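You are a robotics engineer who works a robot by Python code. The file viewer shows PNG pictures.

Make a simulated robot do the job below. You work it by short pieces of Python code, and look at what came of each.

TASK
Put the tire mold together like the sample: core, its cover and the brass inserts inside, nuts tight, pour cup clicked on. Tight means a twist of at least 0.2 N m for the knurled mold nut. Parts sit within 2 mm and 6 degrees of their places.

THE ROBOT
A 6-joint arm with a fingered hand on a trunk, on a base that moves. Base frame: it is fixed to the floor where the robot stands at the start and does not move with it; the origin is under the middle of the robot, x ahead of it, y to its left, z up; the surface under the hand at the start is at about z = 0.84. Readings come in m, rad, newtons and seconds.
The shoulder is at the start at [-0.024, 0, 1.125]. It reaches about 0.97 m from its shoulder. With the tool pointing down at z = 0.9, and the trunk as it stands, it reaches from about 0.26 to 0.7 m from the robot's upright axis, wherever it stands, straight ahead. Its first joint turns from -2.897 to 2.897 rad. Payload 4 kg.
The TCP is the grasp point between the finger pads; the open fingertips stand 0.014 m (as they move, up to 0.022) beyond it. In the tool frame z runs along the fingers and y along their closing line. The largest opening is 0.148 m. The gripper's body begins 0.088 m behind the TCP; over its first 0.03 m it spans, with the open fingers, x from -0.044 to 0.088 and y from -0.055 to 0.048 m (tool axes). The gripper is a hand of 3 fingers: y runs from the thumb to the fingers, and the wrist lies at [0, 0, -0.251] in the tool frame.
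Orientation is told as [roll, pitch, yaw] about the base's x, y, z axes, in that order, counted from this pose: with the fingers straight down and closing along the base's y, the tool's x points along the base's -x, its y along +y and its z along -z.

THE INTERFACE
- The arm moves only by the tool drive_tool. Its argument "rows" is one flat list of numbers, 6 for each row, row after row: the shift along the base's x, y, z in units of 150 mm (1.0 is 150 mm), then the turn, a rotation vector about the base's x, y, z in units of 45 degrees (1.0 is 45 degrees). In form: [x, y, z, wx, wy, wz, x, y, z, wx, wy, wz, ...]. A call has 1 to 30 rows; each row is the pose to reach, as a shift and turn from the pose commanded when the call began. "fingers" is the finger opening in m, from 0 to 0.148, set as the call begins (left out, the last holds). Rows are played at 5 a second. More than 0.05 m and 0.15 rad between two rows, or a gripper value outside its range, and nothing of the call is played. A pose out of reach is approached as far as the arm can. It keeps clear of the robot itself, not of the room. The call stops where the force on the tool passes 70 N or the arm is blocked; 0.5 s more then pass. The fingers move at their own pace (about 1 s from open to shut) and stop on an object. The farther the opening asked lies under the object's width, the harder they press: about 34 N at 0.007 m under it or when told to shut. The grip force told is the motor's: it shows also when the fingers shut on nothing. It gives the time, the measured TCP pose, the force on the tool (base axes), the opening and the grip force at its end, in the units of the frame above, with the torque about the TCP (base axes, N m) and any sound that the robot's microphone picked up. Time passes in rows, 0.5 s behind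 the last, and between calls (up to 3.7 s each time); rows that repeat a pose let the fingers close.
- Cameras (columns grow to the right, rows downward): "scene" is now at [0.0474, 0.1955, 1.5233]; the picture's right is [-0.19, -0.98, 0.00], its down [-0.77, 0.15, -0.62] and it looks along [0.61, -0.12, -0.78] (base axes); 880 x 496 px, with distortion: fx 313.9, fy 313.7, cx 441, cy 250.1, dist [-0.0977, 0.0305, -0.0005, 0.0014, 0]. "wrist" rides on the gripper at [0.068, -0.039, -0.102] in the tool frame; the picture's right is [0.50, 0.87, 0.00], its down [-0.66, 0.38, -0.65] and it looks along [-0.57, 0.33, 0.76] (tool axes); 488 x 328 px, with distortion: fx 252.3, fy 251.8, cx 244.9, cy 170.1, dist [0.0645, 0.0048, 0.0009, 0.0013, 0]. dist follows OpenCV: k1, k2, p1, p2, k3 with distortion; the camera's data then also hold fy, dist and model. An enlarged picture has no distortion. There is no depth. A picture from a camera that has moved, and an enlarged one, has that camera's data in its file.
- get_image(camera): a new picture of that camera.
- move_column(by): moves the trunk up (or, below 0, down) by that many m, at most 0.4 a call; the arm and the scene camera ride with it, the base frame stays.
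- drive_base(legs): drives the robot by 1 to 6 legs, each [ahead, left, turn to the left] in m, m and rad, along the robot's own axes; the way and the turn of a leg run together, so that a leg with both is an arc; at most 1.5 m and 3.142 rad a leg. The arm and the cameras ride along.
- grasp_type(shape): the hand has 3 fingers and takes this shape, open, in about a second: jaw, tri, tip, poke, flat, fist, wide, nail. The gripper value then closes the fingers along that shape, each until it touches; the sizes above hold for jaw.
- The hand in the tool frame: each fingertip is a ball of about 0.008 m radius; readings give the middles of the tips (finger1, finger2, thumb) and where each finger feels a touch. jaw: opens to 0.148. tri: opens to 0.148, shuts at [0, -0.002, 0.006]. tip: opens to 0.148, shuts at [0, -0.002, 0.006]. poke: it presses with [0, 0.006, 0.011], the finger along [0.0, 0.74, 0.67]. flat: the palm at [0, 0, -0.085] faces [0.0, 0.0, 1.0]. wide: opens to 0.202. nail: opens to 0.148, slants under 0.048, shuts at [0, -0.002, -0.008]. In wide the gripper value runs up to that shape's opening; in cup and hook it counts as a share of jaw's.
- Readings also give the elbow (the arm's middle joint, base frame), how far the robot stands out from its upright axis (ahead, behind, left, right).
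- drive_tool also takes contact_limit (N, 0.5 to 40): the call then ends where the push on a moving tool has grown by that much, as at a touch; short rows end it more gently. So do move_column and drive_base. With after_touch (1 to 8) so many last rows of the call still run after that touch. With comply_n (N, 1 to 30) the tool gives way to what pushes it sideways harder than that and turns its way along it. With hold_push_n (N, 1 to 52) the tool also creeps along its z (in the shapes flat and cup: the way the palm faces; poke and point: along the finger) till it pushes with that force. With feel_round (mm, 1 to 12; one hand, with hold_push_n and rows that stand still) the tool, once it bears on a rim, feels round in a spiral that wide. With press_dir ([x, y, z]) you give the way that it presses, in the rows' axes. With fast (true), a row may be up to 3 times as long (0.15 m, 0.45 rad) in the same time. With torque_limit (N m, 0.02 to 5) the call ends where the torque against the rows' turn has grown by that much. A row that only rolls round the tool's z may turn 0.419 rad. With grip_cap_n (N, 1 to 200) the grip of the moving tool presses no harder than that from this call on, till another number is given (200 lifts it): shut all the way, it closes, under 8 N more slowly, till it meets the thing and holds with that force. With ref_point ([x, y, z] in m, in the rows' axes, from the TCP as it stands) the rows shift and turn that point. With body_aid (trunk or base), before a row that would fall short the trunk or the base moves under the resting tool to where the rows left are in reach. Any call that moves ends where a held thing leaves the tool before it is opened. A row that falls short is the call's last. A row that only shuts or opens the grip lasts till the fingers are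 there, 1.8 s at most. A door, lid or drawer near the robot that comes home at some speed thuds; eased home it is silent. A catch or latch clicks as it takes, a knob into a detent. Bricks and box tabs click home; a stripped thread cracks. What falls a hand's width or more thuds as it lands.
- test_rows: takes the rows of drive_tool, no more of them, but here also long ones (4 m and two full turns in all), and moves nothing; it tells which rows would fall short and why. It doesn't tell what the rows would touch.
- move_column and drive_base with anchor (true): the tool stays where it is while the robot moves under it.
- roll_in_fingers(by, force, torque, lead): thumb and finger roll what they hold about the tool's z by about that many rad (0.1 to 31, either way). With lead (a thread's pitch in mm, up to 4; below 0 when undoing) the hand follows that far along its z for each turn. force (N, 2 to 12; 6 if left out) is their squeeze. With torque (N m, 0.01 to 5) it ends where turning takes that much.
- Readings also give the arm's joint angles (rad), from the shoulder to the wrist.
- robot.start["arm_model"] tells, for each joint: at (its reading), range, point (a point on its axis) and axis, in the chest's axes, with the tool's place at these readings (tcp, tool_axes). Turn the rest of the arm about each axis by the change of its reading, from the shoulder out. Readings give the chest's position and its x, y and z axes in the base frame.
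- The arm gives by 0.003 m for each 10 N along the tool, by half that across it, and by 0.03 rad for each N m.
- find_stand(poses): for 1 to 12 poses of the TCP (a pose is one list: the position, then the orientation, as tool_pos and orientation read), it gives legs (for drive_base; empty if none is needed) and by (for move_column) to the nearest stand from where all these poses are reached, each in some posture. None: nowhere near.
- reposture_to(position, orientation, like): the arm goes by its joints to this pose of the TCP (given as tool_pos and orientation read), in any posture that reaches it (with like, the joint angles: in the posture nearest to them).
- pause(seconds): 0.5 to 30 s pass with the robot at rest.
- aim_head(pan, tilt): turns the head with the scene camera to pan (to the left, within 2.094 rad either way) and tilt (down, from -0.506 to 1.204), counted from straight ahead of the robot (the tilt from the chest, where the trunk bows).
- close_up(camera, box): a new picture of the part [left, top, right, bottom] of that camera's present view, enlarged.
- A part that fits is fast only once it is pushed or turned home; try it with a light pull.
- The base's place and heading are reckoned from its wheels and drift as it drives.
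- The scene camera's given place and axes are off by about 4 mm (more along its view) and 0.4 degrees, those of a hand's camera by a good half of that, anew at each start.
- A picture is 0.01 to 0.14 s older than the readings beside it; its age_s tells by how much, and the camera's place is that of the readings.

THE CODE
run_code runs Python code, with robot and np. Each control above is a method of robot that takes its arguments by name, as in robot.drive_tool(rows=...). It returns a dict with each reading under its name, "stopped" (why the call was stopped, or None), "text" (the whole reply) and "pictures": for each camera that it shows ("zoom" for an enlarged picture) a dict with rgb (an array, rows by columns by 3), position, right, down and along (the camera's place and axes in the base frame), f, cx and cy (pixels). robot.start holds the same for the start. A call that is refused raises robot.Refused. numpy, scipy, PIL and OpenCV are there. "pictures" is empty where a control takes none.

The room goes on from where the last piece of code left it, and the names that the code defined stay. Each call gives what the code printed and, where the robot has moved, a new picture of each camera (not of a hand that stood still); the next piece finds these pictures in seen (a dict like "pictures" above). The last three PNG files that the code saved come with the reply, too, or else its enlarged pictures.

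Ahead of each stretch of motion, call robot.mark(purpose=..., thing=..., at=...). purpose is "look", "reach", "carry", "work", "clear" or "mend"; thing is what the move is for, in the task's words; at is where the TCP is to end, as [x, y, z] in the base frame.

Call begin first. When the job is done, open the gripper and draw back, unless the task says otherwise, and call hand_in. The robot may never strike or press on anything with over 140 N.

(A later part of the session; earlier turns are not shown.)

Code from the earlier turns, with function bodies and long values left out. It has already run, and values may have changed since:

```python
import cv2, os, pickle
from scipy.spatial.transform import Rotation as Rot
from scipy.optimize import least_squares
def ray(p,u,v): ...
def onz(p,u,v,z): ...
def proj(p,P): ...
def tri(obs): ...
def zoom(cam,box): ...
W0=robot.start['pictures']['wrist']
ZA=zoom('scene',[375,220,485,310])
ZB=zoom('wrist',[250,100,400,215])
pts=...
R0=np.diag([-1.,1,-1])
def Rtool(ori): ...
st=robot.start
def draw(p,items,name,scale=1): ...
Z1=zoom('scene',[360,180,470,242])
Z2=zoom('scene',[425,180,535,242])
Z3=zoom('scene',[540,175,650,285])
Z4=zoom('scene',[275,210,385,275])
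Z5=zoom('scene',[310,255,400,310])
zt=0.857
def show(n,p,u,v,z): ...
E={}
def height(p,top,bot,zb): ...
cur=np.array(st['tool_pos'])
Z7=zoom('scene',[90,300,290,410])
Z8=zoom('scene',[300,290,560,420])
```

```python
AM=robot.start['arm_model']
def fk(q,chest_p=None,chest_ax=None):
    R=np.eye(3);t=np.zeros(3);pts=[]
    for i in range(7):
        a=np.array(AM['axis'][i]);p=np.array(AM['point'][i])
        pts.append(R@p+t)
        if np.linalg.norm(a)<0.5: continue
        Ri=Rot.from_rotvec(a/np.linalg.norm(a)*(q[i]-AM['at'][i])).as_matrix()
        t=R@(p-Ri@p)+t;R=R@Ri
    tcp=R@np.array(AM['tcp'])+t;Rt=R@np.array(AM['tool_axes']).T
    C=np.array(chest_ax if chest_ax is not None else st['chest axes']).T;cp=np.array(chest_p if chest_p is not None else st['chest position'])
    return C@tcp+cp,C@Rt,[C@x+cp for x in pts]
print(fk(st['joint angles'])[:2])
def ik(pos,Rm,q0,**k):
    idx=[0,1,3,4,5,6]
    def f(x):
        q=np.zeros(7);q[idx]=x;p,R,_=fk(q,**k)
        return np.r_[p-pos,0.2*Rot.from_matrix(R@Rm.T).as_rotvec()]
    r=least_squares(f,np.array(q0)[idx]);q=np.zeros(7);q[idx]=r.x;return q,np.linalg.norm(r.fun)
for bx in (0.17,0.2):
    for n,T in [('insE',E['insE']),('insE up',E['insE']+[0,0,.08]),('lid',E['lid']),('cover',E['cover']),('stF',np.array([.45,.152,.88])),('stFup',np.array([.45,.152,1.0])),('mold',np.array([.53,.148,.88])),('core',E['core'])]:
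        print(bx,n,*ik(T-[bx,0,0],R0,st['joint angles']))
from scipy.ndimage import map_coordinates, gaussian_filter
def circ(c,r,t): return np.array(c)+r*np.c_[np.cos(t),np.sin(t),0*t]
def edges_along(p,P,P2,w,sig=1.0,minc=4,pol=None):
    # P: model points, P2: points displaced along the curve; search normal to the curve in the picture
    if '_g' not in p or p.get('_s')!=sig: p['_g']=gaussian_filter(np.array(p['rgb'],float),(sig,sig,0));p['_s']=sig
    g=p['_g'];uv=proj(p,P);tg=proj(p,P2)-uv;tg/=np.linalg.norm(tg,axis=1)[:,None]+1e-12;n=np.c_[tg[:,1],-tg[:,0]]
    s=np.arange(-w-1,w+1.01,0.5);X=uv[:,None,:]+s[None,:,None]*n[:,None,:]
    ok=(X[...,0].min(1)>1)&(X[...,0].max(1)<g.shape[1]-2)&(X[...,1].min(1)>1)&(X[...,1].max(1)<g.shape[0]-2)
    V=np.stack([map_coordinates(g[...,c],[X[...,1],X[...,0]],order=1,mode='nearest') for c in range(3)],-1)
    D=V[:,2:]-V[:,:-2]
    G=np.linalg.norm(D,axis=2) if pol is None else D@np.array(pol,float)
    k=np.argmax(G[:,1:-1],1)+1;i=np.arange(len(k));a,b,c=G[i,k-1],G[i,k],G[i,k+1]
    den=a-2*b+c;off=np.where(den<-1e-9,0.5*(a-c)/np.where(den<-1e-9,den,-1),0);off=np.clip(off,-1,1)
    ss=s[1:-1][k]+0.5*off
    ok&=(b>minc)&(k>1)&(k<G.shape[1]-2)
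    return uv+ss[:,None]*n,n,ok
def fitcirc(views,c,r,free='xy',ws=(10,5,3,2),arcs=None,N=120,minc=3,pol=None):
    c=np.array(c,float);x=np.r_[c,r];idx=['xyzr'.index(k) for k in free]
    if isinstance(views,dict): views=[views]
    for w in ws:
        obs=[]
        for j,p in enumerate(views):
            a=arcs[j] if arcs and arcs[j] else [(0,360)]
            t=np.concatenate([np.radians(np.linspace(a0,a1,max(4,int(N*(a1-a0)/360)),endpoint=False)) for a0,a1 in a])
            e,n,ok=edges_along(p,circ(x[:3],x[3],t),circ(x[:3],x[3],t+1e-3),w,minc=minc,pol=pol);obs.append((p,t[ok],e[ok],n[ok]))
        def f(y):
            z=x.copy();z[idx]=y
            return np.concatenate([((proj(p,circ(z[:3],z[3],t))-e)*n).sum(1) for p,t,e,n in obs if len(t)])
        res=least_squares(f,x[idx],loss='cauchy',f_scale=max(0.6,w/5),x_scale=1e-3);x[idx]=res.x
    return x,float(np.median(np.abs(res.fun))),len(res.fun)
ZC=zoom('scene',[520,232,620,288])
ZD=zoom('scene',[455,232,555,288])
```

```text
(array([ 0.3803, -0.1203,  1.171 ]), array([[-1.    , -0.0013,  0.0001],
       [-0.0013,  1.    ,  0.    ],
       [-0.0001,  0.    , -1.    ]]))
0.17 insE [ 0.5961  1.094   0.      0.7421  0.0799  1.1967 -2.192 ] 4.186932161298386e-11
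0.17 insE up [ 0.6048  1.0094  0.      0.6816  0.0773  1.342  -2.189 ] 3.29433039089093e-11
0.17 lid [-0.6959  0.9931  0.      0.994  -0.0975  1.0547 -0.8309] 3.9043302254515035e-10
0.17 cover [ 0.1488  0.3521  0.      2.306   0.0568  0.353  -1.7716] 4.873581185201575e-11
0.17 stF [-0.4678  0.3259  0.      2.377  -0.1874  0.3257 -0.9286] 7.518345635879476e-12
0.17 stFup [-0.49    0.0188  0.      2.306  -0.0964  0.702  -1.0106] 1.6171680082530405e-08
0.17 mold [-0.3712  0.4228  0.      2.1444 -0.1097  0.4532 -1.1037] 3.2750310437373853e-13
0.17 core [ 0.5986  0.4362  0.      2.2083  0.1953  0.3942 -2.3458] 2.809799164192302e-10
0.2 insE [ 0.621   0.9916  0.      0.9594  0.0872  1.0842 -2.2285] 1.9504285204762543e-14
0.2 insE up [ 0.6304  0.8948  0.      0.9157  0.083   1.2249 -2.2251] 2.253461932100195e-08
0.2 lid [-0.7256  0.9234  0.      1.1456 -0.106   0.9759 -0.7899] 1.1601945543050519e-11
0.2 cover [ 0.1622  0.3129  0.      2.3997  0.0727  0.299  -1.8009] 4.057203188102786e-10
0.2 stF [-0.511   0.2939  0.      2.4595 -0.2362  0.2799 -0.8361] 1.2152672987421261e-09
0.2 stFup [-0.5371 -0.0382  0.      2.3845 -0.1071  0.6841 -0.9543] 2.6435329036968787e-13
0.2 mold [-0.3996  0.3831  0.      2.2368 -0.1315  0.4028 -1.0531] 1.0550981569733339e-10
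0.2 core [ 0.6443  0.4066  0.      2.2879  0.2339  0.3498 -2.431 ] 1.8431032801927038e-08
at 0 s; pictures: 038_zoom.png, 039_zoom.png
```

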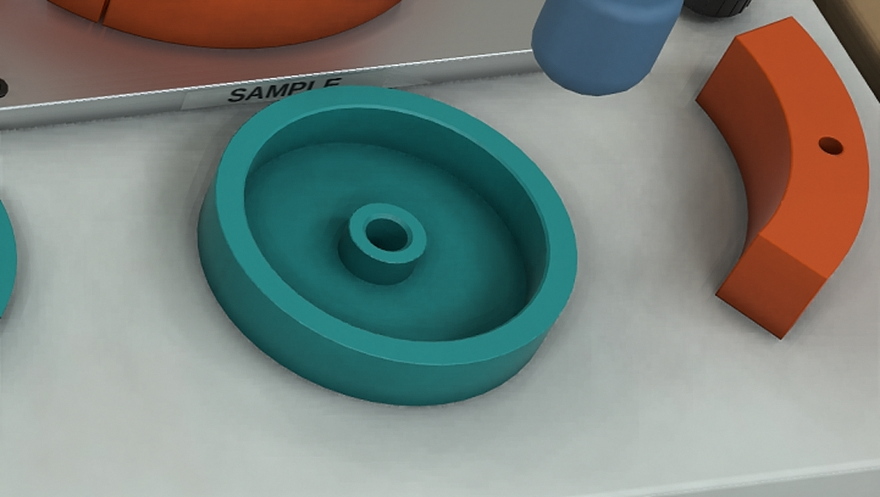

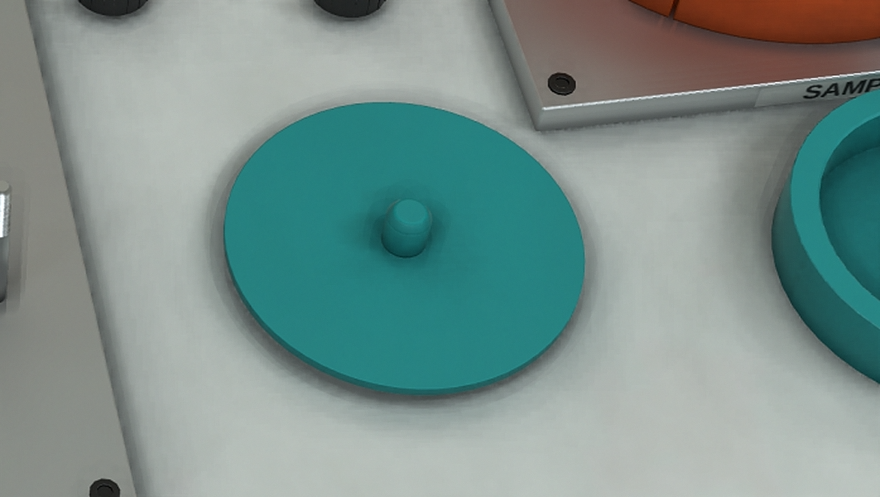

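```python
def cpts(p,uvs,z):
    P=np.array([onz(p,u,v,z)[:2] for u,v in uvs]);A=np.c_[2*P,np.ones(len(P))];s=np.linalg.lstsq(A,(P**2).sum(1),rcond=None)[0]
    return np.r_[s[:2],z],np.sqrt(s[2]+s[0]**2+s[1]**2)
zt=0.85
def stack(p,c,r,zs,arc):
    pass
# core
c,r=cpts(ZC,[(216,185),(340,86),(577,255),(430,363)],zt+0.023)
top,_,_=fitcirc(ZC,c,r,'xyr');print('core top',top)
ri=fitcirc(ZC,top[:3],0.043,'r',ws=(8,4,2));print('inner',ri)
bot=fitcirc(ZC,[top[0],top[1],zt],top[3],'z',arcs=[[(90,200)]],ws=(10,5,2));print('bottom',bot)
fl=fitcirc(ZC,[top[0],top[1],zt+0.004],ri[0][3],'z',arcs=[[(-80,20)]],ws=(10,5,2),minc=1);print('floor',fl)
hub=fitcirc(ZC,[top[0],top[1],zt+0.016],0.011,'zr',ws=(8,4,2),minc=1);print('hub',hub)
hh=fitcirc(ZC,hub[0][:3],0.0055,'r',ws=(4,2),minc=1);print('hubhole',hh)
draw(ZC,[('circ',x[:3],x[3]) for x in (top,ri[0],bot[0],fl[0],hub[0],hh[0])],'a.png')
c,r=cpts(ZD,[(224,230),(385,102),(585,265),(420,390)],zt+0.006)
ct,_,_=fitcirc(ZD,c,r,'xyr',ws=(4,2));print('cover',ct)
kb=fitcirc(ZD,ct[:3],0.007,'r',ws=(4,2),arcs=[[(90,230)]],minc=1);print(kb)
print('knob top',height(ZD,(409,213),tuple(proj(ZD,ct[:3])[0]),ct[2]))
draw(ZD,[('circ',ct[:3],ct[3]),('circ',kb[0][:3],kb[0][3]),('circ',ct[:3]+[0,0,.015],0.005),('circ',ct[:3]-[0,0,.003],ct[3])],'b.png')
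c,r=cpts(ZA,[(261,228),(405,111),(551,225),(405,344)],zt+0.013)
dk,_,_=fitcirc(ZA,c,r,'xyr',ws=(4,2));print('disc',dk)
for n,b,t in [('pFL',(336,316),(335,304)),('pFR',(495,298),(495,286)),('cp',(405,222),(404,206))]:
    print(n,onz(ZA,*b,zt+.013),np.linalg.norm(onz(ZA,*b,zt+.013)[:2]-dk[:2]),height(ZA,t,b,zt+.013))
print('ins',height(Z5,(567,93),(584,148),zt),height(Z2,(239,285),(237,338),zt))
c,r=cpts(Z5,[(545,95),(567,75),(590,92),(568,112)],zt+0.028);print('ins r',r)
c,r=cpts(Z1,[(422,236),(456,210),(490,236),(456,259)],zt+0.01);print('nut r',r,height(Z1,(456,259),(457,274),zt))
for uv in [(547,222),(575,184),(790,163),(832,194),(692,218),(692,198),(692,240)]: print(uv,onz(Z1,*uv,zt+0.032))
```

```text
core top [ 0.4729 -0.2218  0.873   0.0545]
inner (array([ 0.4729, -0.2218,  0.873 ,  0.0456]), 0.8878223460802044, 111)
bottom (array([ 0.4729, -0.2218,  0.8508,  0.0545]), 0.2350966358105075, 36)
floor (array([ 0.4729, -0.2218,  0.8547,  0.0456]), 0.1319200469651723, 32)
hub (array([ 0.4729, -0.2218,  0.8661,  0.0118]), 0.2148576072827903, 120)
hubhole (array([ 0.4729, -0.2218,  0.8661,  0.0058]), 0.4973360077891275, 65)
cover [ 0.5102 -0.0573  0.856   0.0549]
(array([ 0.5102, -0.0573,  0.856 ,  0.007 ]), 0.08058466605979264, 46)
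knob top (np.float64(0.013102292905781819), array([0.6874, 0.172 ]))
disc [0.54   0.1476 0.863  0.07  ]
pFL [0.4928 0.1873 0.863 ] 0.06166128803961389 (np.float64(0.009762934748316842), array([-0.6103,  0.0826]))
pFR [0.4888 0.1137 0.863 ] 0.061450548851962786 (np.float64(0.009758305691631728), array([-0.0661,  0.0003]))
cp [0.54   0.1478 0.863 ] 0.00019893600766276534 (np.float64(0.012650997569964453), array([-0.1666,  0.0122]))
ins (np.float64(0.027719534742137543), array([-0.083 ,  0.0258])) (np.float64(0.027863154395895203), array([0.6474, 0.0322]))
ins r 0.006516036684864622
nut r 0.01320650353551896 (np.float64(0.007987613015799377), array([-0.2391,  0.0202]))
(547, 222) [0.7156 0.1055 0.882 ]
(575, 184) [0.7338 0.0918 0.882 ]
(790, 163) [0.7299 0.0098 0.882 ]
(832, 194) [ 0.7103 -0.0018  0.882 ]
(692, 218) [0.7075 0.0523 0.882 ]
(692, 198) [0.718  0.0501 0.882 ]
(692, 240) [0.6961 0.0546 0.882 ]
at 0 s; pictures: a.png, b.png
```

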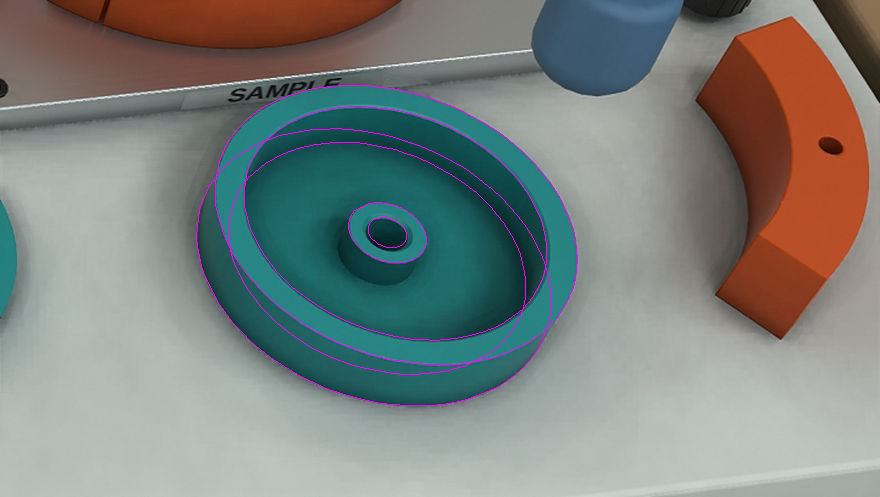

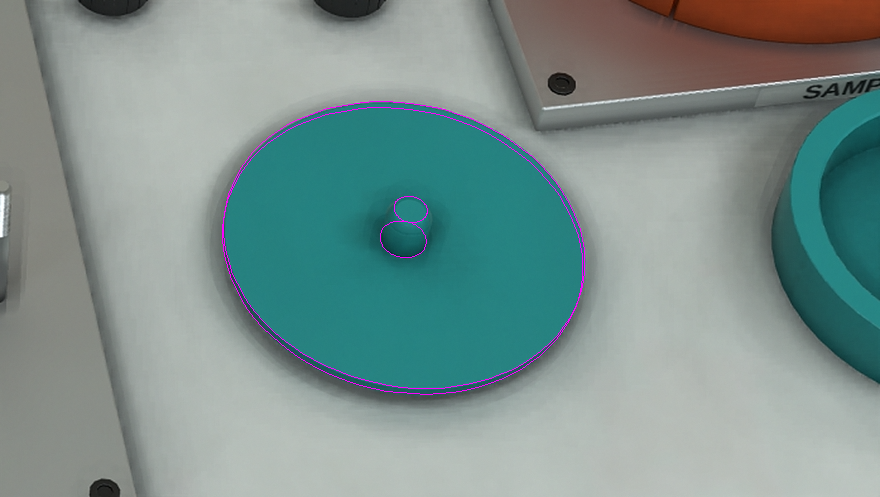

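```python
V={}   # stored views: name -> list of pictures
V['w0']=[W0,ZB,zoom('wrist',[105,0,227,90]),zoom('wrist',[175,70,297,160]),zoom('wrist',[175,140,297,230]),zoom('wrist',[60,80,210,200])]
V['s0']=[ZA,Z1,Z2,Z3,Z4,Z5,ZC,ZD]
robot.mark(purpose='reach',thing='core',at=[0.57,-0.122,1.17])
r=robot.drive_base(legs=[[0.19,0,0]])
print(r['text'])
```

```text
time: 1.9
tool_pos: [0.576, -0.1205, 1.1706]
orientation: [0.0, 0.001, -0.002]
ft_force: [0.5, -0.8, 0.0]
wrist_torque: [-0.05, 0.0, 0.03]
finger_gap: 0.1479
grip_force: 0.0
shape: jaw
fingertips: [[0.0706, 0.0409, 0.0059], [-0.0708, 0.0417, 0.0059], [-0.0006, -0.0821, 0.0056]]
joint angles: [0.321, -0.009, 0.0, 1.768, 0.044, 1.257, -1.904]
elbow: [0.2536, -0.0112, 1.4941]
trunk travel left (down, up): [-0.275, 0.042]
robot x, y, heading: [0.195, 0.0004, 0.005]
stands out: [0.464, 0.277, 0.347, 0.26]
chest position: [0.1422, -0.0001, 1.13]
chest axes: [[0.9911, -0.0014, -0.1328], [0.0014, 1.0, 0.0], [0.1328, -0.0002, 0.9911]]
head pan, tilt: [-0.19, 0.897]
at 2 s; pictures: scene, wrist, 041_zoom.png, 042_zoom.png, 043_zoom.png
```

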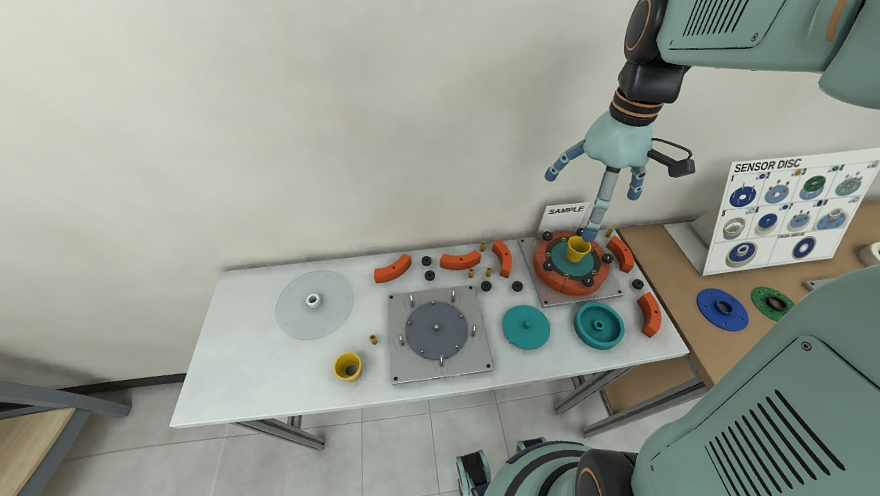

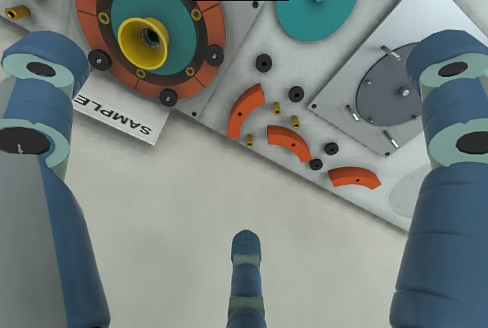

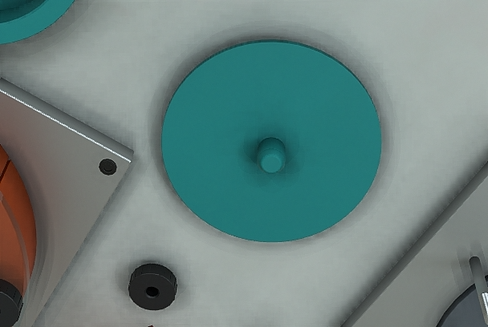

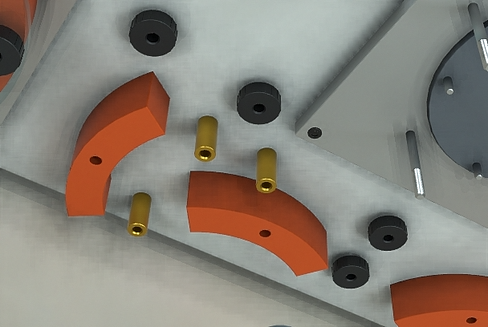

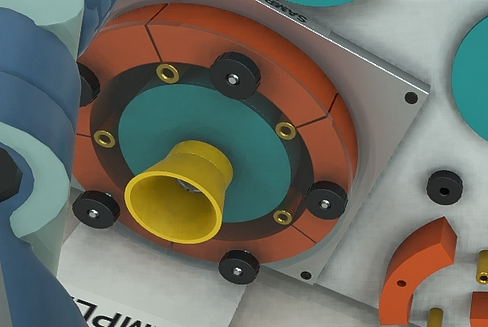

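```python
last=r
S1=seen['scene'];W1=seen['wrist']
print({a:b for a,b in S1.items() if a!='rgb'});print({a:b for a,b in W1.items() if a!='rgb'})
V['w1']=[W1,zoom('wrist',[215,40,337,130]),zoom('wrist',[240,110,390,210]),zoom('wrist',[300,30,422,150]),zoom('wrist',[80,0,270,128])]
V['s1']=[zoom('scene',[365,230,475,300]),zoom('scene',[430,230,540,300]),zoom('scene',[265,262,375,345]),zoom('scene',[310,320,420,390]),zoom('scene',[560,285,680,355]),zoom('scene',[480,290,590,355]),zoom('scene',[510,215,660,315]),zoom('scene',[370,280,510,390]),zoom('scene',[575,218,665,298])]
```

```text
{'position': array([0.2438, 0.1954, 1.5233]), 'right': array([-0.1901, -0.9818,  0.0001]), 'down': array([-0.7677,  0.1486, -0.6234]), 'along': array([ 0.612 , -0.1186, -0.7819]), 'f': 313.9, 'cx': 441.0, 'cy': 250.1, 'fy': 313.7, 'dist': array([-0.0977,  0.0305, -0.0005,  0.0014,  0.    ]), 'model': 'radial', 'age_s': 0.095}
{'position': array([ 0.5078, -0.1611,  1.2729]), 'right': array([-0.5004,  0.8658, -0.0006]), 'down': array([0.6555, 0.3795, 0.6529]), 'along': array([ 0.5655,  0.3263, -0.7574]), 'f': 252.3, 'cx': 244.9, 'cy': 170.1, 'fy': 251.8, 'dist': array([0.0645, 0.0048, 0.0009, 0.0013, 0.    ]), 'model': 'radial', 'age_s': 0.105}
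at 2 s; pictures: 056_zoom.png, 057_zoom.png, 058_zoom.png
```

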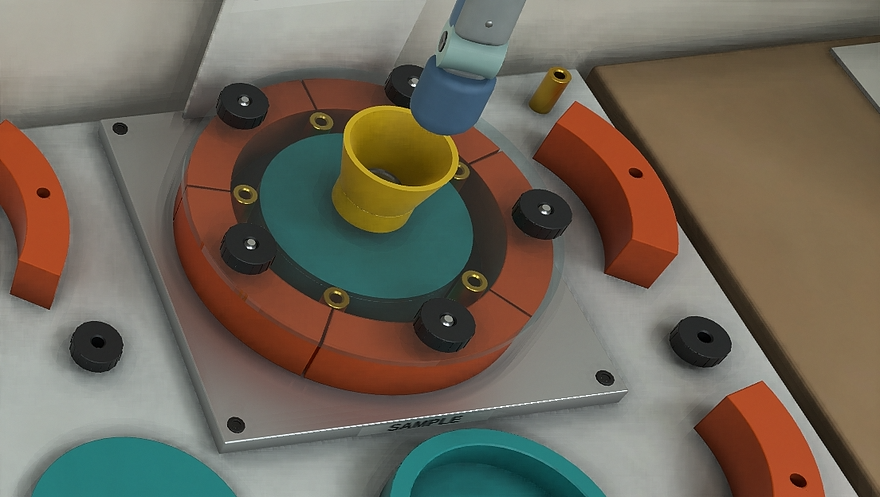

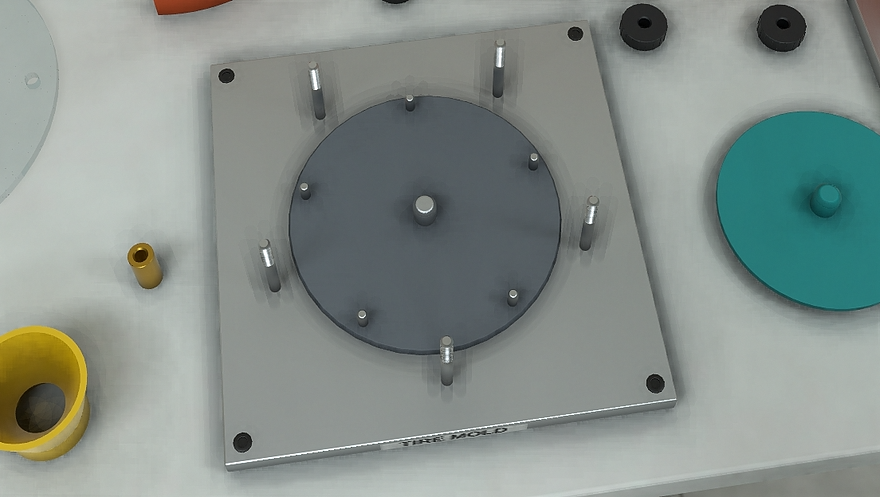

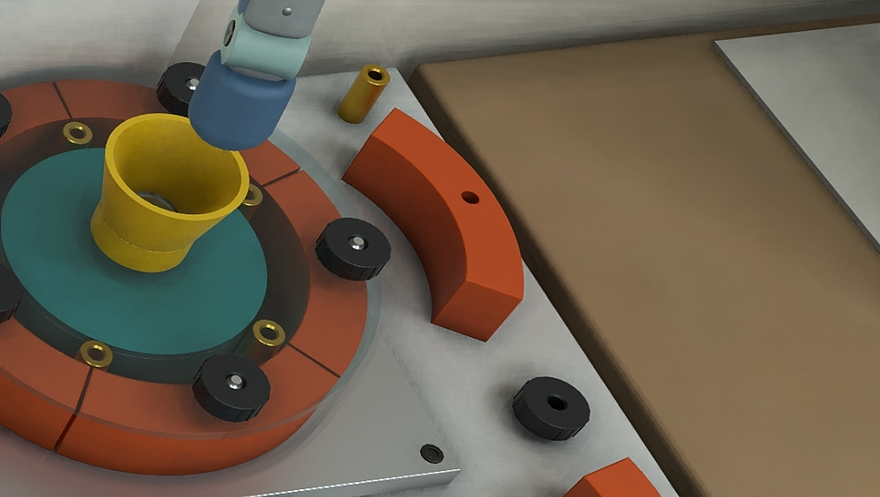

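```python
def camRt(p):
    R=np.c_[p['right'],p['down'],p['along']];U,_,Vt=np.linalg.svd(R);return U@Vt,np.array(p['position'],float)
def withpose(p,R,t):
    q=dict(p);q['right'],q['down'],q['along']=R[:,0],R[:,1],R[:,2];q['position']=np.array(t);return q
def normxy(p,u,v):
    if p.get('dist') is not None:
        K=np.array([[p['f'],0,p['cx']],[0,p.get('fy',p['f']),p['cy']],[0,0,1]])
        return cv2.undistortPoints(np.array([[[u,v]]],float),K,np.array(p['dist'],float))[0,0]
    return np.array([(u-p['cx'])/p['f'],(v-p['cy'])/p.get('fy',p['f'])])
OB=[]
def ob(view,p,d):
    for k,(u,v) in d.items(): OB.append((view,k,normxy(p,u,v),1.0/p['f']))
ob('s0',ZA,{k:a for k,(a,b) in pts.items() if k!='ins'});ob('w0',ZB,{k:b for k,(a,b) in pts.items() if k not in('ins','pT','pL')})
ob('s0',ZA,dict(insA=(101,249)));ob('w0',ZB,dict(insA=(373,271),pT=(180,250),pL=(274,247)))
ob('s0',Z1,dict(seg1=(228,268),seg2=(692,218),nut1=(456,233),nut2=(476,321)))
ob('s0',Z2,dict(seg3=(486,188),insB=(239,285),insC=(362,277),insD=(328,126),nut3=(341,384),nut4=(558,386),qTL=(608,117),qBL=(749,489)))
ob('s0',Z3,dict(insE=(367,54),seg4=(420,121),seg5=(524,330),nut5=(469,241)))
ob('w0',V['w0'][3],dict(qBL=(107,167)));ob('w0',V['w0'][5],dict(qTL=(305,275)))
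ob('w0',V['w0'][4],dict(nut4=(152,37),nut3=(259,108),seg3=(95,160),seg2=(265,233),seg1=(471,320),insC=(205,155),insB=(267,186),insD=(137,230),nut2=(388,236),nut1=(350,276)))
ob('s1',V['s1'][7],dict(sTL=(226,76),sTR=(575,33),sBL=(242,442),sBR=(655,383),cpin=(425,203),insA=(140,255),nut3=(644,22),stTL=(313,66),stTR=(500,43),stR=(593,200),stF=(446,341),stL=(264,244)))
ob('s1',V['s1'][6],dict(qTL=(120,128),qBL=(235,425),seg3=(43,193),seg4=(635,173),seg5=(798,480),nut5=(705,337),insE=(560,75),nut4=(98,341)))
ob('w1',W1,dict(nut4=(264,64),nut3=(296,96),sTR=(314,105),sTL=(389,141),qBL=(255,4),qTL=(194,113),seg3=(240,113),seg2=(293,144),seg1=(357,180),insE=(10,14)))
NOM={k:camRt(v[0]) for k,v in V.items()}
def ba(OB,NOM,X0,old=('s0','w0'),verbose=True):
    views=sorted({o[0] for o in OB});names=sorted({o[1] for o in OB if sum(1 for q in OB if q[1]==o[1])>1})
    obs=[o for o in OB if o[1] in names]
    vi=np.array([views.index(o[0]) for o in obs]);pi=np.array([names.index(o[1]) for o in obs]);xy=np.array([o[2] for o in obs]);sg=np.array([o[3] for o in obs])
    nv=len(views)
    def poses(x):
        out={}
        for j,k in enumerate(views):
            R,t=NOM[k];m=x[0:6] if k[0]=='s' else x[6:12];d=x[15+6*j:21+6*j]
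            t=t+R@m[:3]+d[:3];R=Rot.from_rotvec(d[3:]).as_matrix()@R@Rot.from_rotvec(m[3:]).as_matrix()
            if k in old:
                Q=Rot.from_rotvec([0,0,x[14]]).as_matrix();t=Q@t+[x[12],x[13],0];R=Q@R
            out[k]=(R,t)
        return out
    sig=np.r_[[.003,.003,.005],[.005]*3,[.0017,.0017,.003],[.003]*3,[.005,.003,.004],np.tile([.0006]*3+[.0013]*3,nv)]
    def f(x):
        ps=poses(x);Rs=np.array([ps[k][0] for k in views]);ts=np.array([ps[k][1] for k in views]);P=x[15+6*nv:].reshape(-1,3)
        C=np.einsum('nij,ni->nj',Rs[vi],P[pi]-ts[vi]);e=(C[:,:2]/C[:,2:]-xy)/sg[:,None]
        e=e/np.sqrt(np.sqrt(1+(e/2)**2))
        return np.r_[e.ravel(),x[:15+6*nv]/sig]
    x0=np.r_[np.zeros(15+6*nv),np.array([X0.get(n,[.55,0,.87]) for n in names]).ravel()]
    r=least_squares(f,x0,x_scale=1e-3)
    cov=np.linalg.inv(r.jac.T@r.jac);sd=np.sqrt(np.diag(cov))
    P=dict(zip(names,r.x[15+6*nv:].reshape(-1,3)))
    if verbose:
        print('scene mount',r.x[:6],sd[:6]);print('wrist mount',r.x[6:12],sd[6:12]);print('odo',r.x[12:15],'rms',np.sqrt(np.mean(r.fun[:2*len(obs)]**2)))
        for j,k in enumerate(views): print(k,r.x[15+6*j:21+6*j])
        print('pt sd',sd[15+6*nv:].reshape(-1,3).mean(0))
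        e=r.fun[:2*len(obs)].reshape(-1,2)
        print('outliers',[(o[0],o[1],np.round(x,1)) for o,x in zip(obs,e) if np.abs(x).max()>2])
    return P,poses(r.x),r.x
PW,PS,xb=ba(OB,NOM,{})
for k,v in PW.items(): print(k,v)
```

```text
scene mount [ 0.0005  0.0024  0.0001 -0.0043 -0.0021 -0.001 ] [0.0026 0.0022 0.004  0.0028 0.0033 0.0029]
wrist mount [-0.0003  0.0008 -0.0001  0.     -0.0011  0.0011] [0.0017 0.0016 0.0026 0.0026 0.0027 0.0025]
odo [ 0.0012 -0.0004  0.0006] rms 0.538329414374102
s0 [-0.0001  0.0001 -0.      0.0003  0.0002  0.    ]
s1 [ 0.0001 -0.0001 -0.     -0.0002  0.0001  0.0001]
w0 [ 0.0002 -0.0002 -0.0001 -0.0006 -0.     -0.    ]
w1 [-0.0001  0.0002  0.0001  0.0006  0.     -0.0003]
pt sd [0.003  0.0031 0.005 ]
outliers [('w1', 'sTL', array([-0.8,  4.9]))]
cpin [0.5341 0.1502 0.8767]
insA [0.5338 0.2914 0.8776]
insB [0.6661 0.0374 0.8768]
insC [ 0.662  -0.0076  0.8765]
insD [ 0.7442 -0.0148  0.8758]
insE [ 0.7245 -0.3874  0.8758]
nut1 [0.7302 0.141  0.8605]
nut2 [0.6824 0.1402 0.861 ]
nut3 [0.6255 0.0083 0.8613]
nut4 [ 0.6103 -0.0683  0.8608]
nut5 [ 0.555  -0.3815  0.8581]
pFL [0.4845 0.1892 0.8757]
pFR [0.4815 0.1166 0.875 ]
pL [0.5565 0.2085 0.8735]
pR [0.5502 0.0901 0.8745]
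pT [0.5959 0.1468 0.8737]
qBL [ 0.5521 -0.1198  0.8597]
qTL [ 0.7468 -0.1305  0.8589]
sBL [0.4416 0.2528 0.861 ]
sBR [0.4316 0.0582 0.8605]
sTL [0.6354 0.2422 0.8611]
sTR [0.6268 0.0478 0.8594]
seg1 [0.7076 0.2265 0.8802]
seg2 [0.7013 0.0557 0.8802]
seg3 [ 0.6954 -0.0635  0.8797]
seg4 [ 0.6469 -0.3857  0.8807]
seg5 [ 0.4639 -0.3569  0.8821]
stF [0.4518 0.155  0.9133]
stL [0.5126 0.2294 0.9129]
stR [0.505  0.0737 0.9124]
stTL [0.6033 0.1948 0.9112]
stTR [0.5979 0.0986 0.912 ]
at 2 s; pictures: none, as the robot has not moved
```

```python
def P_(k,i): return withpose(V[k][i],*PS[k])
a=[P_('s0',6),P_('s1',4),P_('w0',2)]
c0=[0.467,-0.219,0.8725]
x=fitcirc(a,c0,0.0545,'xyzr',ws=(8,5,3,2));print('core top',x);coreT=x[0]
hub=fitcirc(a,coreT[:3]-[0,0,.007],0.0118,'zr',ws=(4,2),minc=1);print('hub',hub)
fl=fitcirc(a[:2],coreT[:3]-[0,0,.018],0.0455,'z',arcs=[[(-80,10)]]*2,ws=(6,3,2),minc=1);print('floor',fl)
bo=fitcirc(a[:2],coreT[:3]-[0,0,.022],coreT[3],'z',arcs=[[(90,170)]]*2,ws=(6,3,2),minc=1);print('bottom',bo)
draw(a[1],[('circ',x[:3],x[3]) for x in (coreT,hub[0],fl[0],bo[0])],'a.png')
b=[P_('s0',7),P_('s1',5),P_('w0',3)]
x=fitcirc(b,[0.504,-0.0545,0.856],0.0545,'xyzr',ws=(8,5,3,2),arcs=[[(-100,50)],[(-110,40)],[(-50,100)]]);print('cover',x);coverT=x[0]
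draw(b[1],[('circ',coverT[:3],coverT[3])],'b.png')
import time
LOG=[]
class M: pass
G=M();G.p=np.array(last['tool_pos']);G.R=Rtool([0,0,0.001]);G.last=last
def yawR(deg,tilt=None):
    R=Rtool([0,0,np.radians(deg)])
    return R if tilt is None else Rot.from_rotvec(tilt).as_matrix()@R
G.yaw=0.06
def rows_for(ps,rvs): return [float(v) for p,rv in zip(ps,rvs) for v in np.r_[np.array(p)/0.15,np.array(rv)/(np.pi/4)]]
def brief(r):
    print('t',r['time'],'pos',r['tool_pos'],'ori',r['orientation'],'F',r['ft_force'],'T',r['wrist_torque'],'gap',r['finger_gap'],'grip',r['grip_force'],'stop',r['stopped'])
    ex=[l for l in r['text'].split('\n') if l.split(':')[0] not in('time','tool_pos','orientation','ft_force','wrist_torque','finger_gap','grip_force','shape','elbow','trunk travel left (down, up)','robot x, y, heading','stands out','chest position','chest axes','head pan, tilt')]
    print('   ',' | '.join(ex))
def path(wps,r_blend=0.03):
    # polyline with rounded corners, densely sampled
    wps=[np.array(w,float) for w in wps];out=[wps[0]]
    for i in range(1,len(wps)-1):
        a,b,c=wps[i-1],wps[i],wps[i+1];la,lc=np.linalg.norm(b-a),np.linalg.norm(c-b)
        if la<1e-6 or lc<1e-6: continue
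        ra=min(r_blend,la*(0.5 if i>1 else 0.6));rc=min(r_blend,lc*(0.5 if i<len(wps)-2 else 0.6))
        p0=b+(a-b)/la*ra;p2=b+(c-b)/lc*rc
        for t in np.linspace(0,1,15): out.append((1-t)**2*p0+2*t*(1-t)*b+t*t*p2)
    out.append(wps[-1]);out=np.array(out)
    s=np.r_[0,np.cumsum(np.linalg.norm(np.diff(out,axis=0),axis=1))]
    return out,s
def plan(wps,yaw=None,tilt=None,vmax=0.044,wmax=0.135,blend=0.04,rot=(0,1),nmin=2):
    P,s=path([G.p]+list(wps),blend);L=s[-1]
    y0=G.yaw;y1=y0 if yaw is None else yaw;t0=getattr(G,'tilt',np.zeros(3));t1=t0 if tilt is None else np.array(tilt,float)
    for n in range(nmin,200):
        u=np.arange(0,n+1)/n
        a=min(0.5,max(0.25,2.5/n))
        vv=lambda x:np.minimum(1,np.minimum(x/a,(1-x)/a))
        uu=np.linspace(0,1,1001);cum=np.r_[0,np.cumsum((vv(uu[1:])+vv(uu[:-1]))/2)];cum/=cum[-1]
        f=np.interp(u,uu,cum)
        ps=np.c_[[np.interp(f*L,s,P[:,k]) for k in range(3)]].T
        g=np.clip((f-rot[0])/(rot[1]-rot[0]),0,1)
        Rs=[yawR(y0+(y1-y0)*k,t0+(t1-t0)*k) for k in g]
        dp=np.linalg.norm(np.diff(ps,axis=0),axis=1).max();dr=max(Rot.from_matrix(Rs[i+1]@Rs[i].T).magnitude() for i in range(n))
        if dp<=vmax and dr<=wmax: break
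    return ps[1:],Rs[1:],y1,t1
def tocall(ps,Rs,R_0,p_0):
    rvs=[];prev=np.zeros(3)
    for R in Rs:
        rv=Rot.from_matrix(R@R_0.T).as_rotvec();an=np.linalg.norm(rv)
        if an>1e-6:
            alt=rv*(1-2*np.pi/an)
            if np.linalg.norm(alt-prev)<np.linalg.norm(rv-prev): rv=alt
        rvs.append(rv);prev=rv
    return rows_for(np.array(ps)-p_0,rvs)
G.tilt=np.zeros(3)
def go(wps,yaw=None,tilt=None,hold=0,test=False,vmax=0.044,wmax=0.135,blend=0.04,rot=(0,1),nmin=2,**kw):
    ps,Rs,y1,t1=plan(wps,yaw,tilt,vmax,wmax,blend,rot,nmin)
    ps=list(ps)+[ps[-1]]*hold;Rs=list(Rs)+[Rs[-1]]*hold
    assert len(ps)<=30,len(ps)
    rows=tocall(ps,Rs,yawR(G.yaw,G.tilt),G.p)
    if test:
        print(len(ps),robot.test_rows(rows=rows)['text']);return
    r=robot.drive_tool(rows=rows,**kw)
    if r['stopped']:
        G.p=np.array(r['tool_pos']);print('STOPPED, resync')
        if abs(y1-G.yaw)>1e-6: G.yaw+= (np.degrees(r['orientation'][2])-G.yaw+180)%360-180
    else: G.p=np.array(ps[-1]);G.yaw=y1;G.tilt=t1
    G.last=r;LOG.append((G.p.copy(),G.yaw,{k:v for k,v in r.items() if k!='pictures'}));brief(r);print('    cmd',G.p,round(G.yaw,2),'n',len(ps),'meas-cmd mm',np.round((np.array(r['tool_pos'])-G.p)*1e3,1))
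    return r
go([[coreT[0],coreT[1],1.0],[coreT[0],coreT[1],0.915]],yaw=0,test=True)
```

```text
core top (array([ 0.4694, -0.2188,  0.8701,  0.0544]), 0.24087135315415525, 344)
hub (array([ 0.4694, -0.2188,  0.8632,  0.0117]), 0.19546669561631397, 360)
floor (array([ 0.4694, -0.2188,  0.8516,  0.0455]), 0.23246935078095232, 56)
bottom (array([ 0.4694, -0.2188,  0.8478,  0.0544]), 0.17299971165362837, 52)
cover (array([ 0.5037, -0.0531,  0.857 ,  0.0546]), 0.22250865508294035, 150)
10 every row is in reach
fingertips at the last pose, as now bent (base frame): [[0.398, -0.178, 0.91], [0.54, -0.179, 0.91], [0.469, -0.302, 0.91]]
at 2 s; pictures: scene, wrist, a.png, b.png
```

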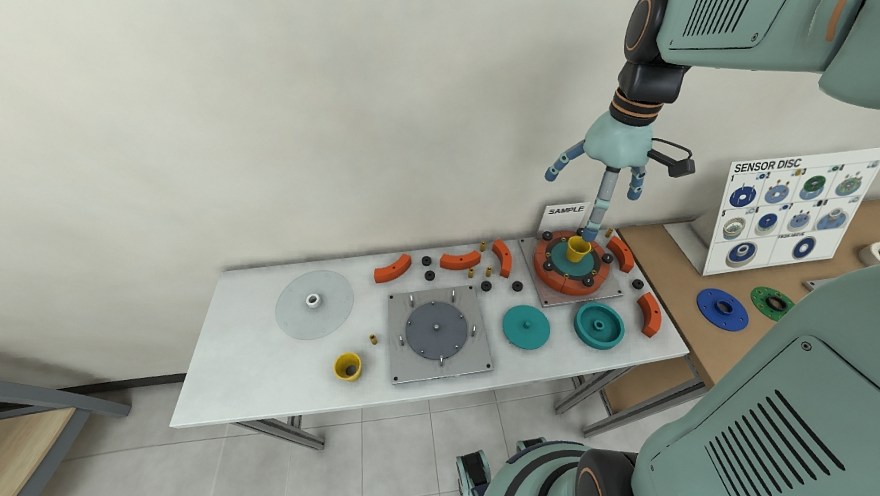

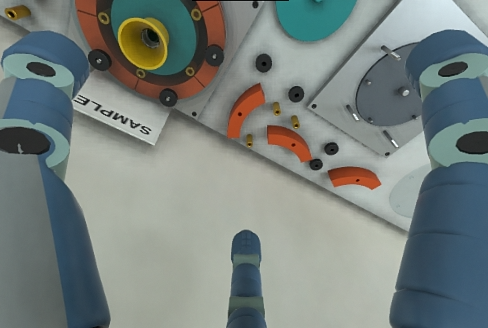

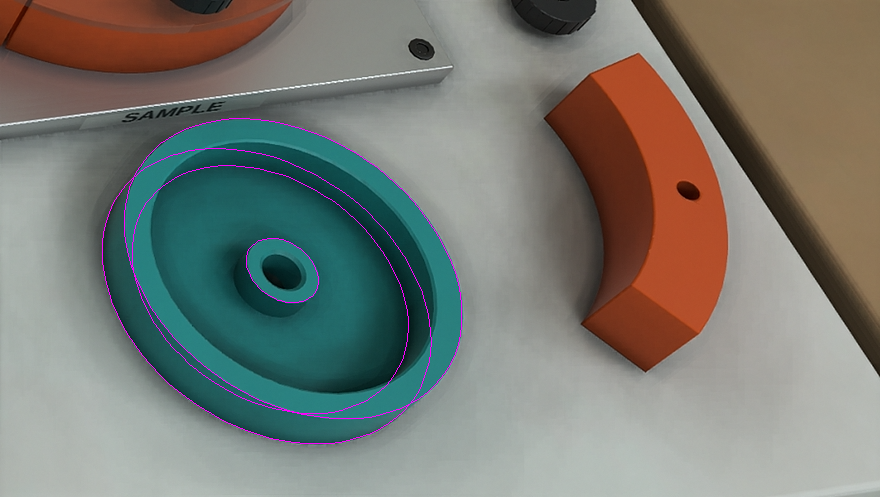

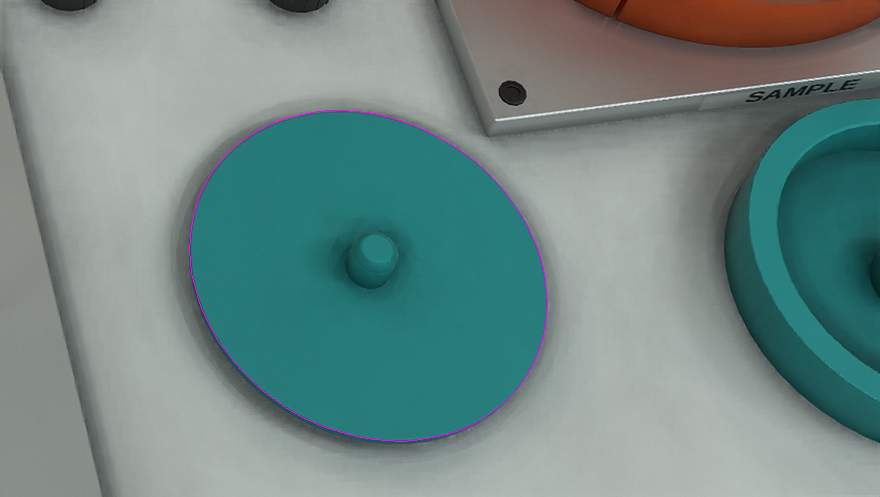

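```python
robot.mark(purpose='reach',thing='core',at=[0.469,-0.219,0.866])
r=robot.grasp_type(shape='tip');brief(r)
r=go([[coreT[0],coreT[1],0.98],[coreT[0],coreT[1],0.91]],yaw=0,fingers=0.036,blend=0.06)
print(r['text'])
```

```text
t 2.8 pos [0.5758, -0.1205, 1.1708] ori [0.0, 0.001, -0.002] F [-1.2, 0.1, -0.5] T [-0.02, 0.03, 0.05] gap 0.1479 grip 0.0 stop None
    fingertips: [[0.0706, 0.0409, 0.0059], [-0.0708, 0.0417, 0.0059], [-0.0006, -0.0821, 0.0056]] | joint angles: [0.321, -0.009, 0.0, 1.768, 0.044, 1.257, -1.904]
t 5.3 pos [0.4696, -0.2192, 0.9093] ori [0.0, 0.001, -0.002] F [-0.1, 1.3, -0.3] T [-0.03, 0.02, 0.01] gap 0.0365 grip 0.0 stop None
    fingertips: [[0.022, 0.0126, 0.0061], [-0.0217, 0.0127, 0.0062], [0.0007, -0.0258, 0.0062]] | joint angles: [0.644, 0.302, 0.0, 2.274, 0.178, 0.466, -2.37] | joints allow a turn about the tool's z of: [5.411, -0.524]
    cmd [ 0.4694 -0.2188  0.91  ] 0 n 10 meas-cmd mm [ 0.2 -0.4 -0.7]
time: 5.3
tool_pos: [0.4696, -0.2192, 0.9093]
orientation: [0.0, 0.001, -0.002]
ft_force: [-0.1, 1.3, -0.3]
wrist_torque: [-0.03, 0.02, 0.01]
finger_gap: 0.0365
grip_force: 0.0
shape: tip
fingertips: [[0.022, 0.0126, 0.0061], [-0.0217, 0.0127, 0.0062], [0.0007, -0.0258, 0.0062]]
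joint angles: [0.644, 0.302, 0.0, 2.274, 0.178, 0.466, -2.37]
elbow: [0.3348, -0.0889, 1.4544]
joints allow a turn about the tool's z of: [5.411, -0.524]
trunk travel left (down, up): [-0.275, 0.042]
robot x, y, heading: [0.1954, 0.0004, 0.005]
stands out: [0.336, 0.278, 0.347, 0.288]
chest position: [0.1418, -0.0, 1.1299]
chest axes: [[0.9912, -0.0014, -0.1321], [0.0014, 1.0, 0.0], [0.1321, -0.0001, 0.9912]]
head pan, tilt: [-0.19, 0.897]
at 5 s; pictures: scene, wrist
```

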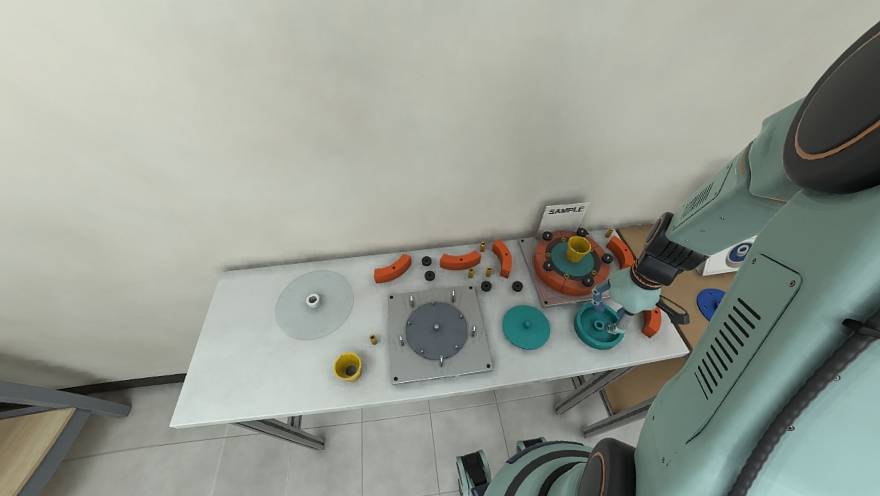

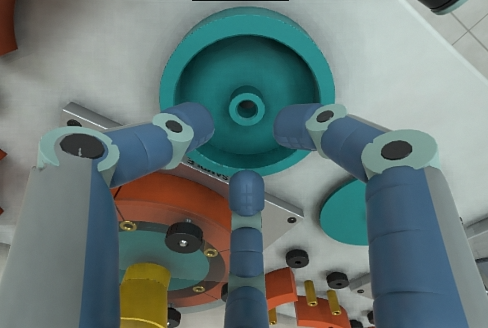

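```python
W2=seen['wrist']
V['w2']=[W2,zoom('wrist',[130,0,370,200]),zoom('wrist',[170,190,370,324]),zoom('wrist',[185,70,307,160])]
NOM['w2']=camRt(W2)
SH=zoom('scene',[570,265,690,350])
Rt=Rtool(G.last['orientation']);tp=np.array(G.last['tool_pos'])
tips=[tp+Rt@np.array(t) for t in G.last['fingertips']]
SHc=withpose(SH,*PS['s1'])
draw(SHc,[('ball',t,0.008) for t in tips],'a.png',1)
draw(V['w2'][1],[('ball',t,0.008) for t in tips]+[('circ',coreT[:3],coreT[3]),('circ',hub[0][:3],hub[0][3])],'b.png',2)
draw(V['w2'][2],[('ball',v,0.003) for v in PW.values() if proj(V['w2'][2],v)[0][1]<400],'c.png',2)
```

```text
at 5 s; pictures: a.png, b.png, c.png
```

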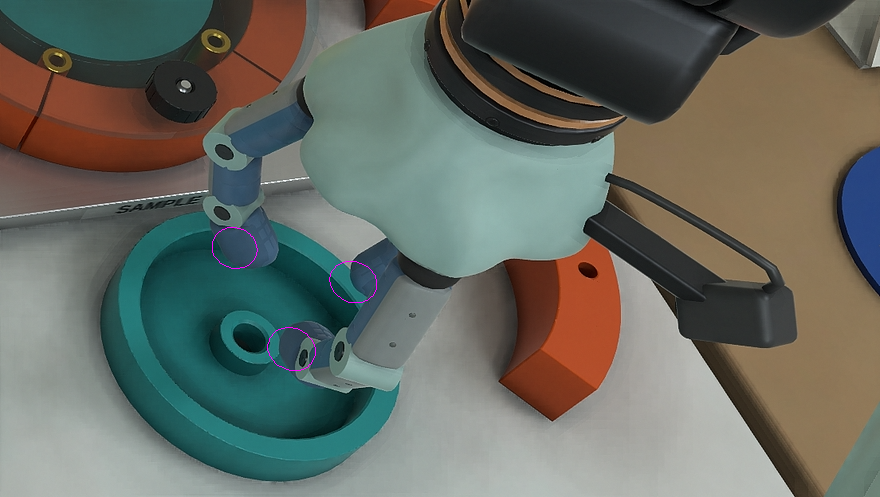

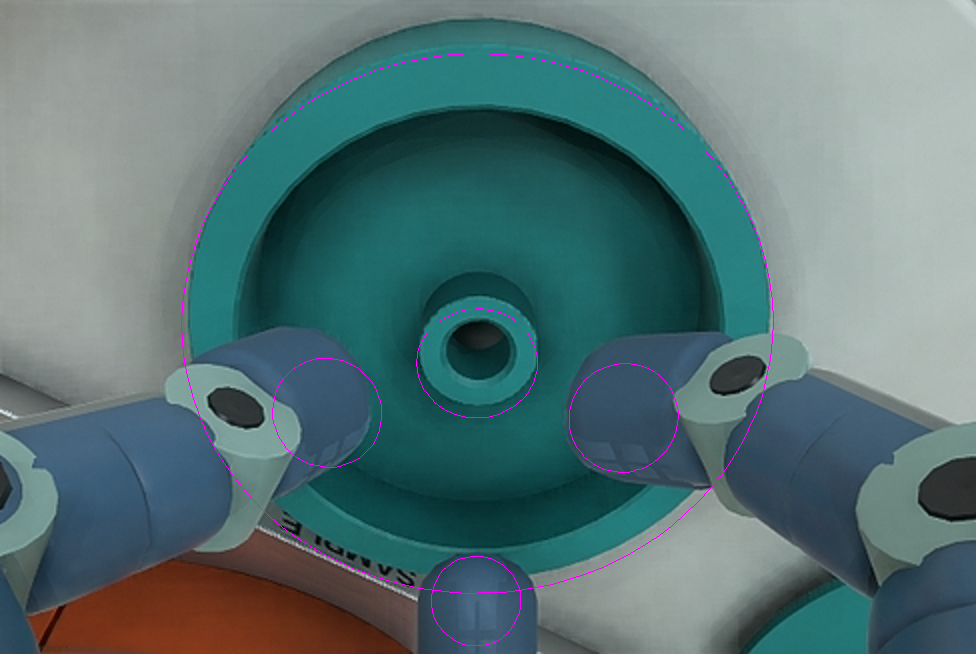

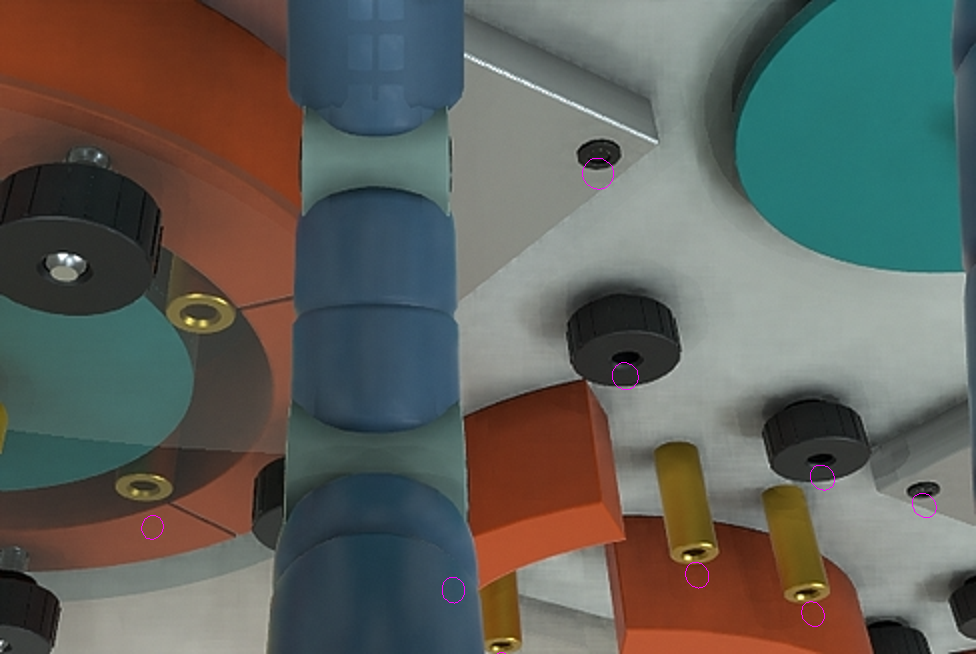

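```python
h2=lambda U,V_:((U+.5)/2-.5,(V_+.5)/2-.5)
ob('w2',V['w2'][2],dict(qBL=h2(598,154),nut4=h2(626,357),nut3=h2(821,459),sTR=h2(923,490),insC=h2(695,551),insB=h2(807,594),insD=h2(503,644)))
OB[:]=[o for o in OB if not(o[0]=='w1' and o[1]=='sTL')]
def obcirc(view,p,name,c,r,free='xy',**k):
    x,e,n=fitcirc(p,c,r,free,**k);uv=proj(p,x[:3])[0];OB.append((view,name,normxy(p,*uv),0.7/p['f']));return x,e,n
for k,i in (('s0',6),('s1',4),('w0',2)): print(obcirc(k,P_(k,i),'hub',hub[0][:3],0.0117,ws=(4,2),minc=1))
c,r_=cpts(V['w2'][1],[h2(421,350),h2(478,296),h2(536,350),h2(478,404)],0.859)
print(obcirc('w2',V['w2'][1],'hub',c,r_,'xyr',ws=(3,2),minc=1))
PW,PS,xb=ba(OB,NOM,PW)
for k,v in PW.items(): print(k,v)
```

```text
(array([ 0.4695, -0.2187,  0.8632,  0.0117]), 0.23712587295051687, 120)
(array([ 0.4694, -0.2188,  0.8632,  0.0117]), 0.16416707356451776, 120)
(array([ 0.4695, -0.2187,  0.8632,  0.0117]), 0.10375367064349639, 120)
(array([ 0.4688, -0.2189,  0.859 ,  0.0117]), 0.1352265867852454, 120)
scene mount [-0.0011  0.0025 -0.0034 -0.0049 -0.0042 -0.0003] [0.0023 0.0021 0.003  0.0026 0.003  0.0027]
wrist mount [-0.0008  0.0004  0.0004 -0.0014 -0.0007  0.0013] [0.0016 0.0016 0.0026 0.0023 0.0026 0.0022]
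odo [-0.0003 -0.0001  0.0005] rms 0.4004393916238384
s0 [-0.0003  0.0001  0.      0.0002  0.0005  0.0001]
s1 [ 0.0002 -0.0001 -0.0001  0.0001 -0.0002  0.0001]
w0 [ 0.0003 -0.0001 -0.0004 -0.0008  0.0005 -0.0003]
w1 [ 0.      0.0002  0.0001  0.0006 -0.0001  0.0001]
w2 [-0.0002 -0.0002  0.0003  0.0003 -0.0006 -0.    ]
pt sd [0.0026 0.0024 0.003 ]
outliers []
cpin [0.5357 0.1536 0.872 ]
hub [ 0.4703 -0.2191  0.8582]
insA [0.5354 0.2965 0.8731]
insB [0.67   0.0395 0.8712]
insC [ 0.6655 -0.0058  0.8707]
insD [ 0.7484 -0.013   0.8705]
insE [ 0.7289 -0.3902  0.8695]
nut1 [0.7341 0.1445 0.8555]
nut2 [0.6857 0.1436 0.8561]
nut3 [0.628  0.0103 0.8563]
nut4 [ 0.6126 -0.0671  0.8559]
nut5 [ 0.557  -0.3836  0.8524]
pFL [0.4856 0.1931 0.8711]
pFR [0.4825 0.1196 0.8704]
pL [0.5583 0.2126 0.8689]
pR [0.552  0.0929 0.8698]
pT [0.5982 0.1503 0.869 ]
qBL [ 0.5537 -0.1191  0.8547]
qTL [ 0.751  -0.13    0.8534]
sBL [0.4422 0.2573 0.8562]
sBR [0.4321 0.0606 0.8557]
sTL [0.6387 0.2469 0.8558]
sTR [0.6292 0.0502 0.855 ]
seg1 [0.7111 0.2309 0.8756]
seg2 [0.7047 0.0583 0.8754]
seg3 [ 0.6989 -0.0623  0.8748]
seg4 [ 0.6499 -0.3878  0.8751]
seg5 [ 0.4649 -0.3589  0.8768]
stF [0.4525 0.1584 0.9092]
stL [0.5139 0.2336 0.9088]
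stR [0.5062 0.0762 0.9082]
stTL [0.6056 0.1987 0.907 ]
stTR [0.6002 0.1015 0.9077]
at 5 s; pictures: none, as the robot has not moved
```

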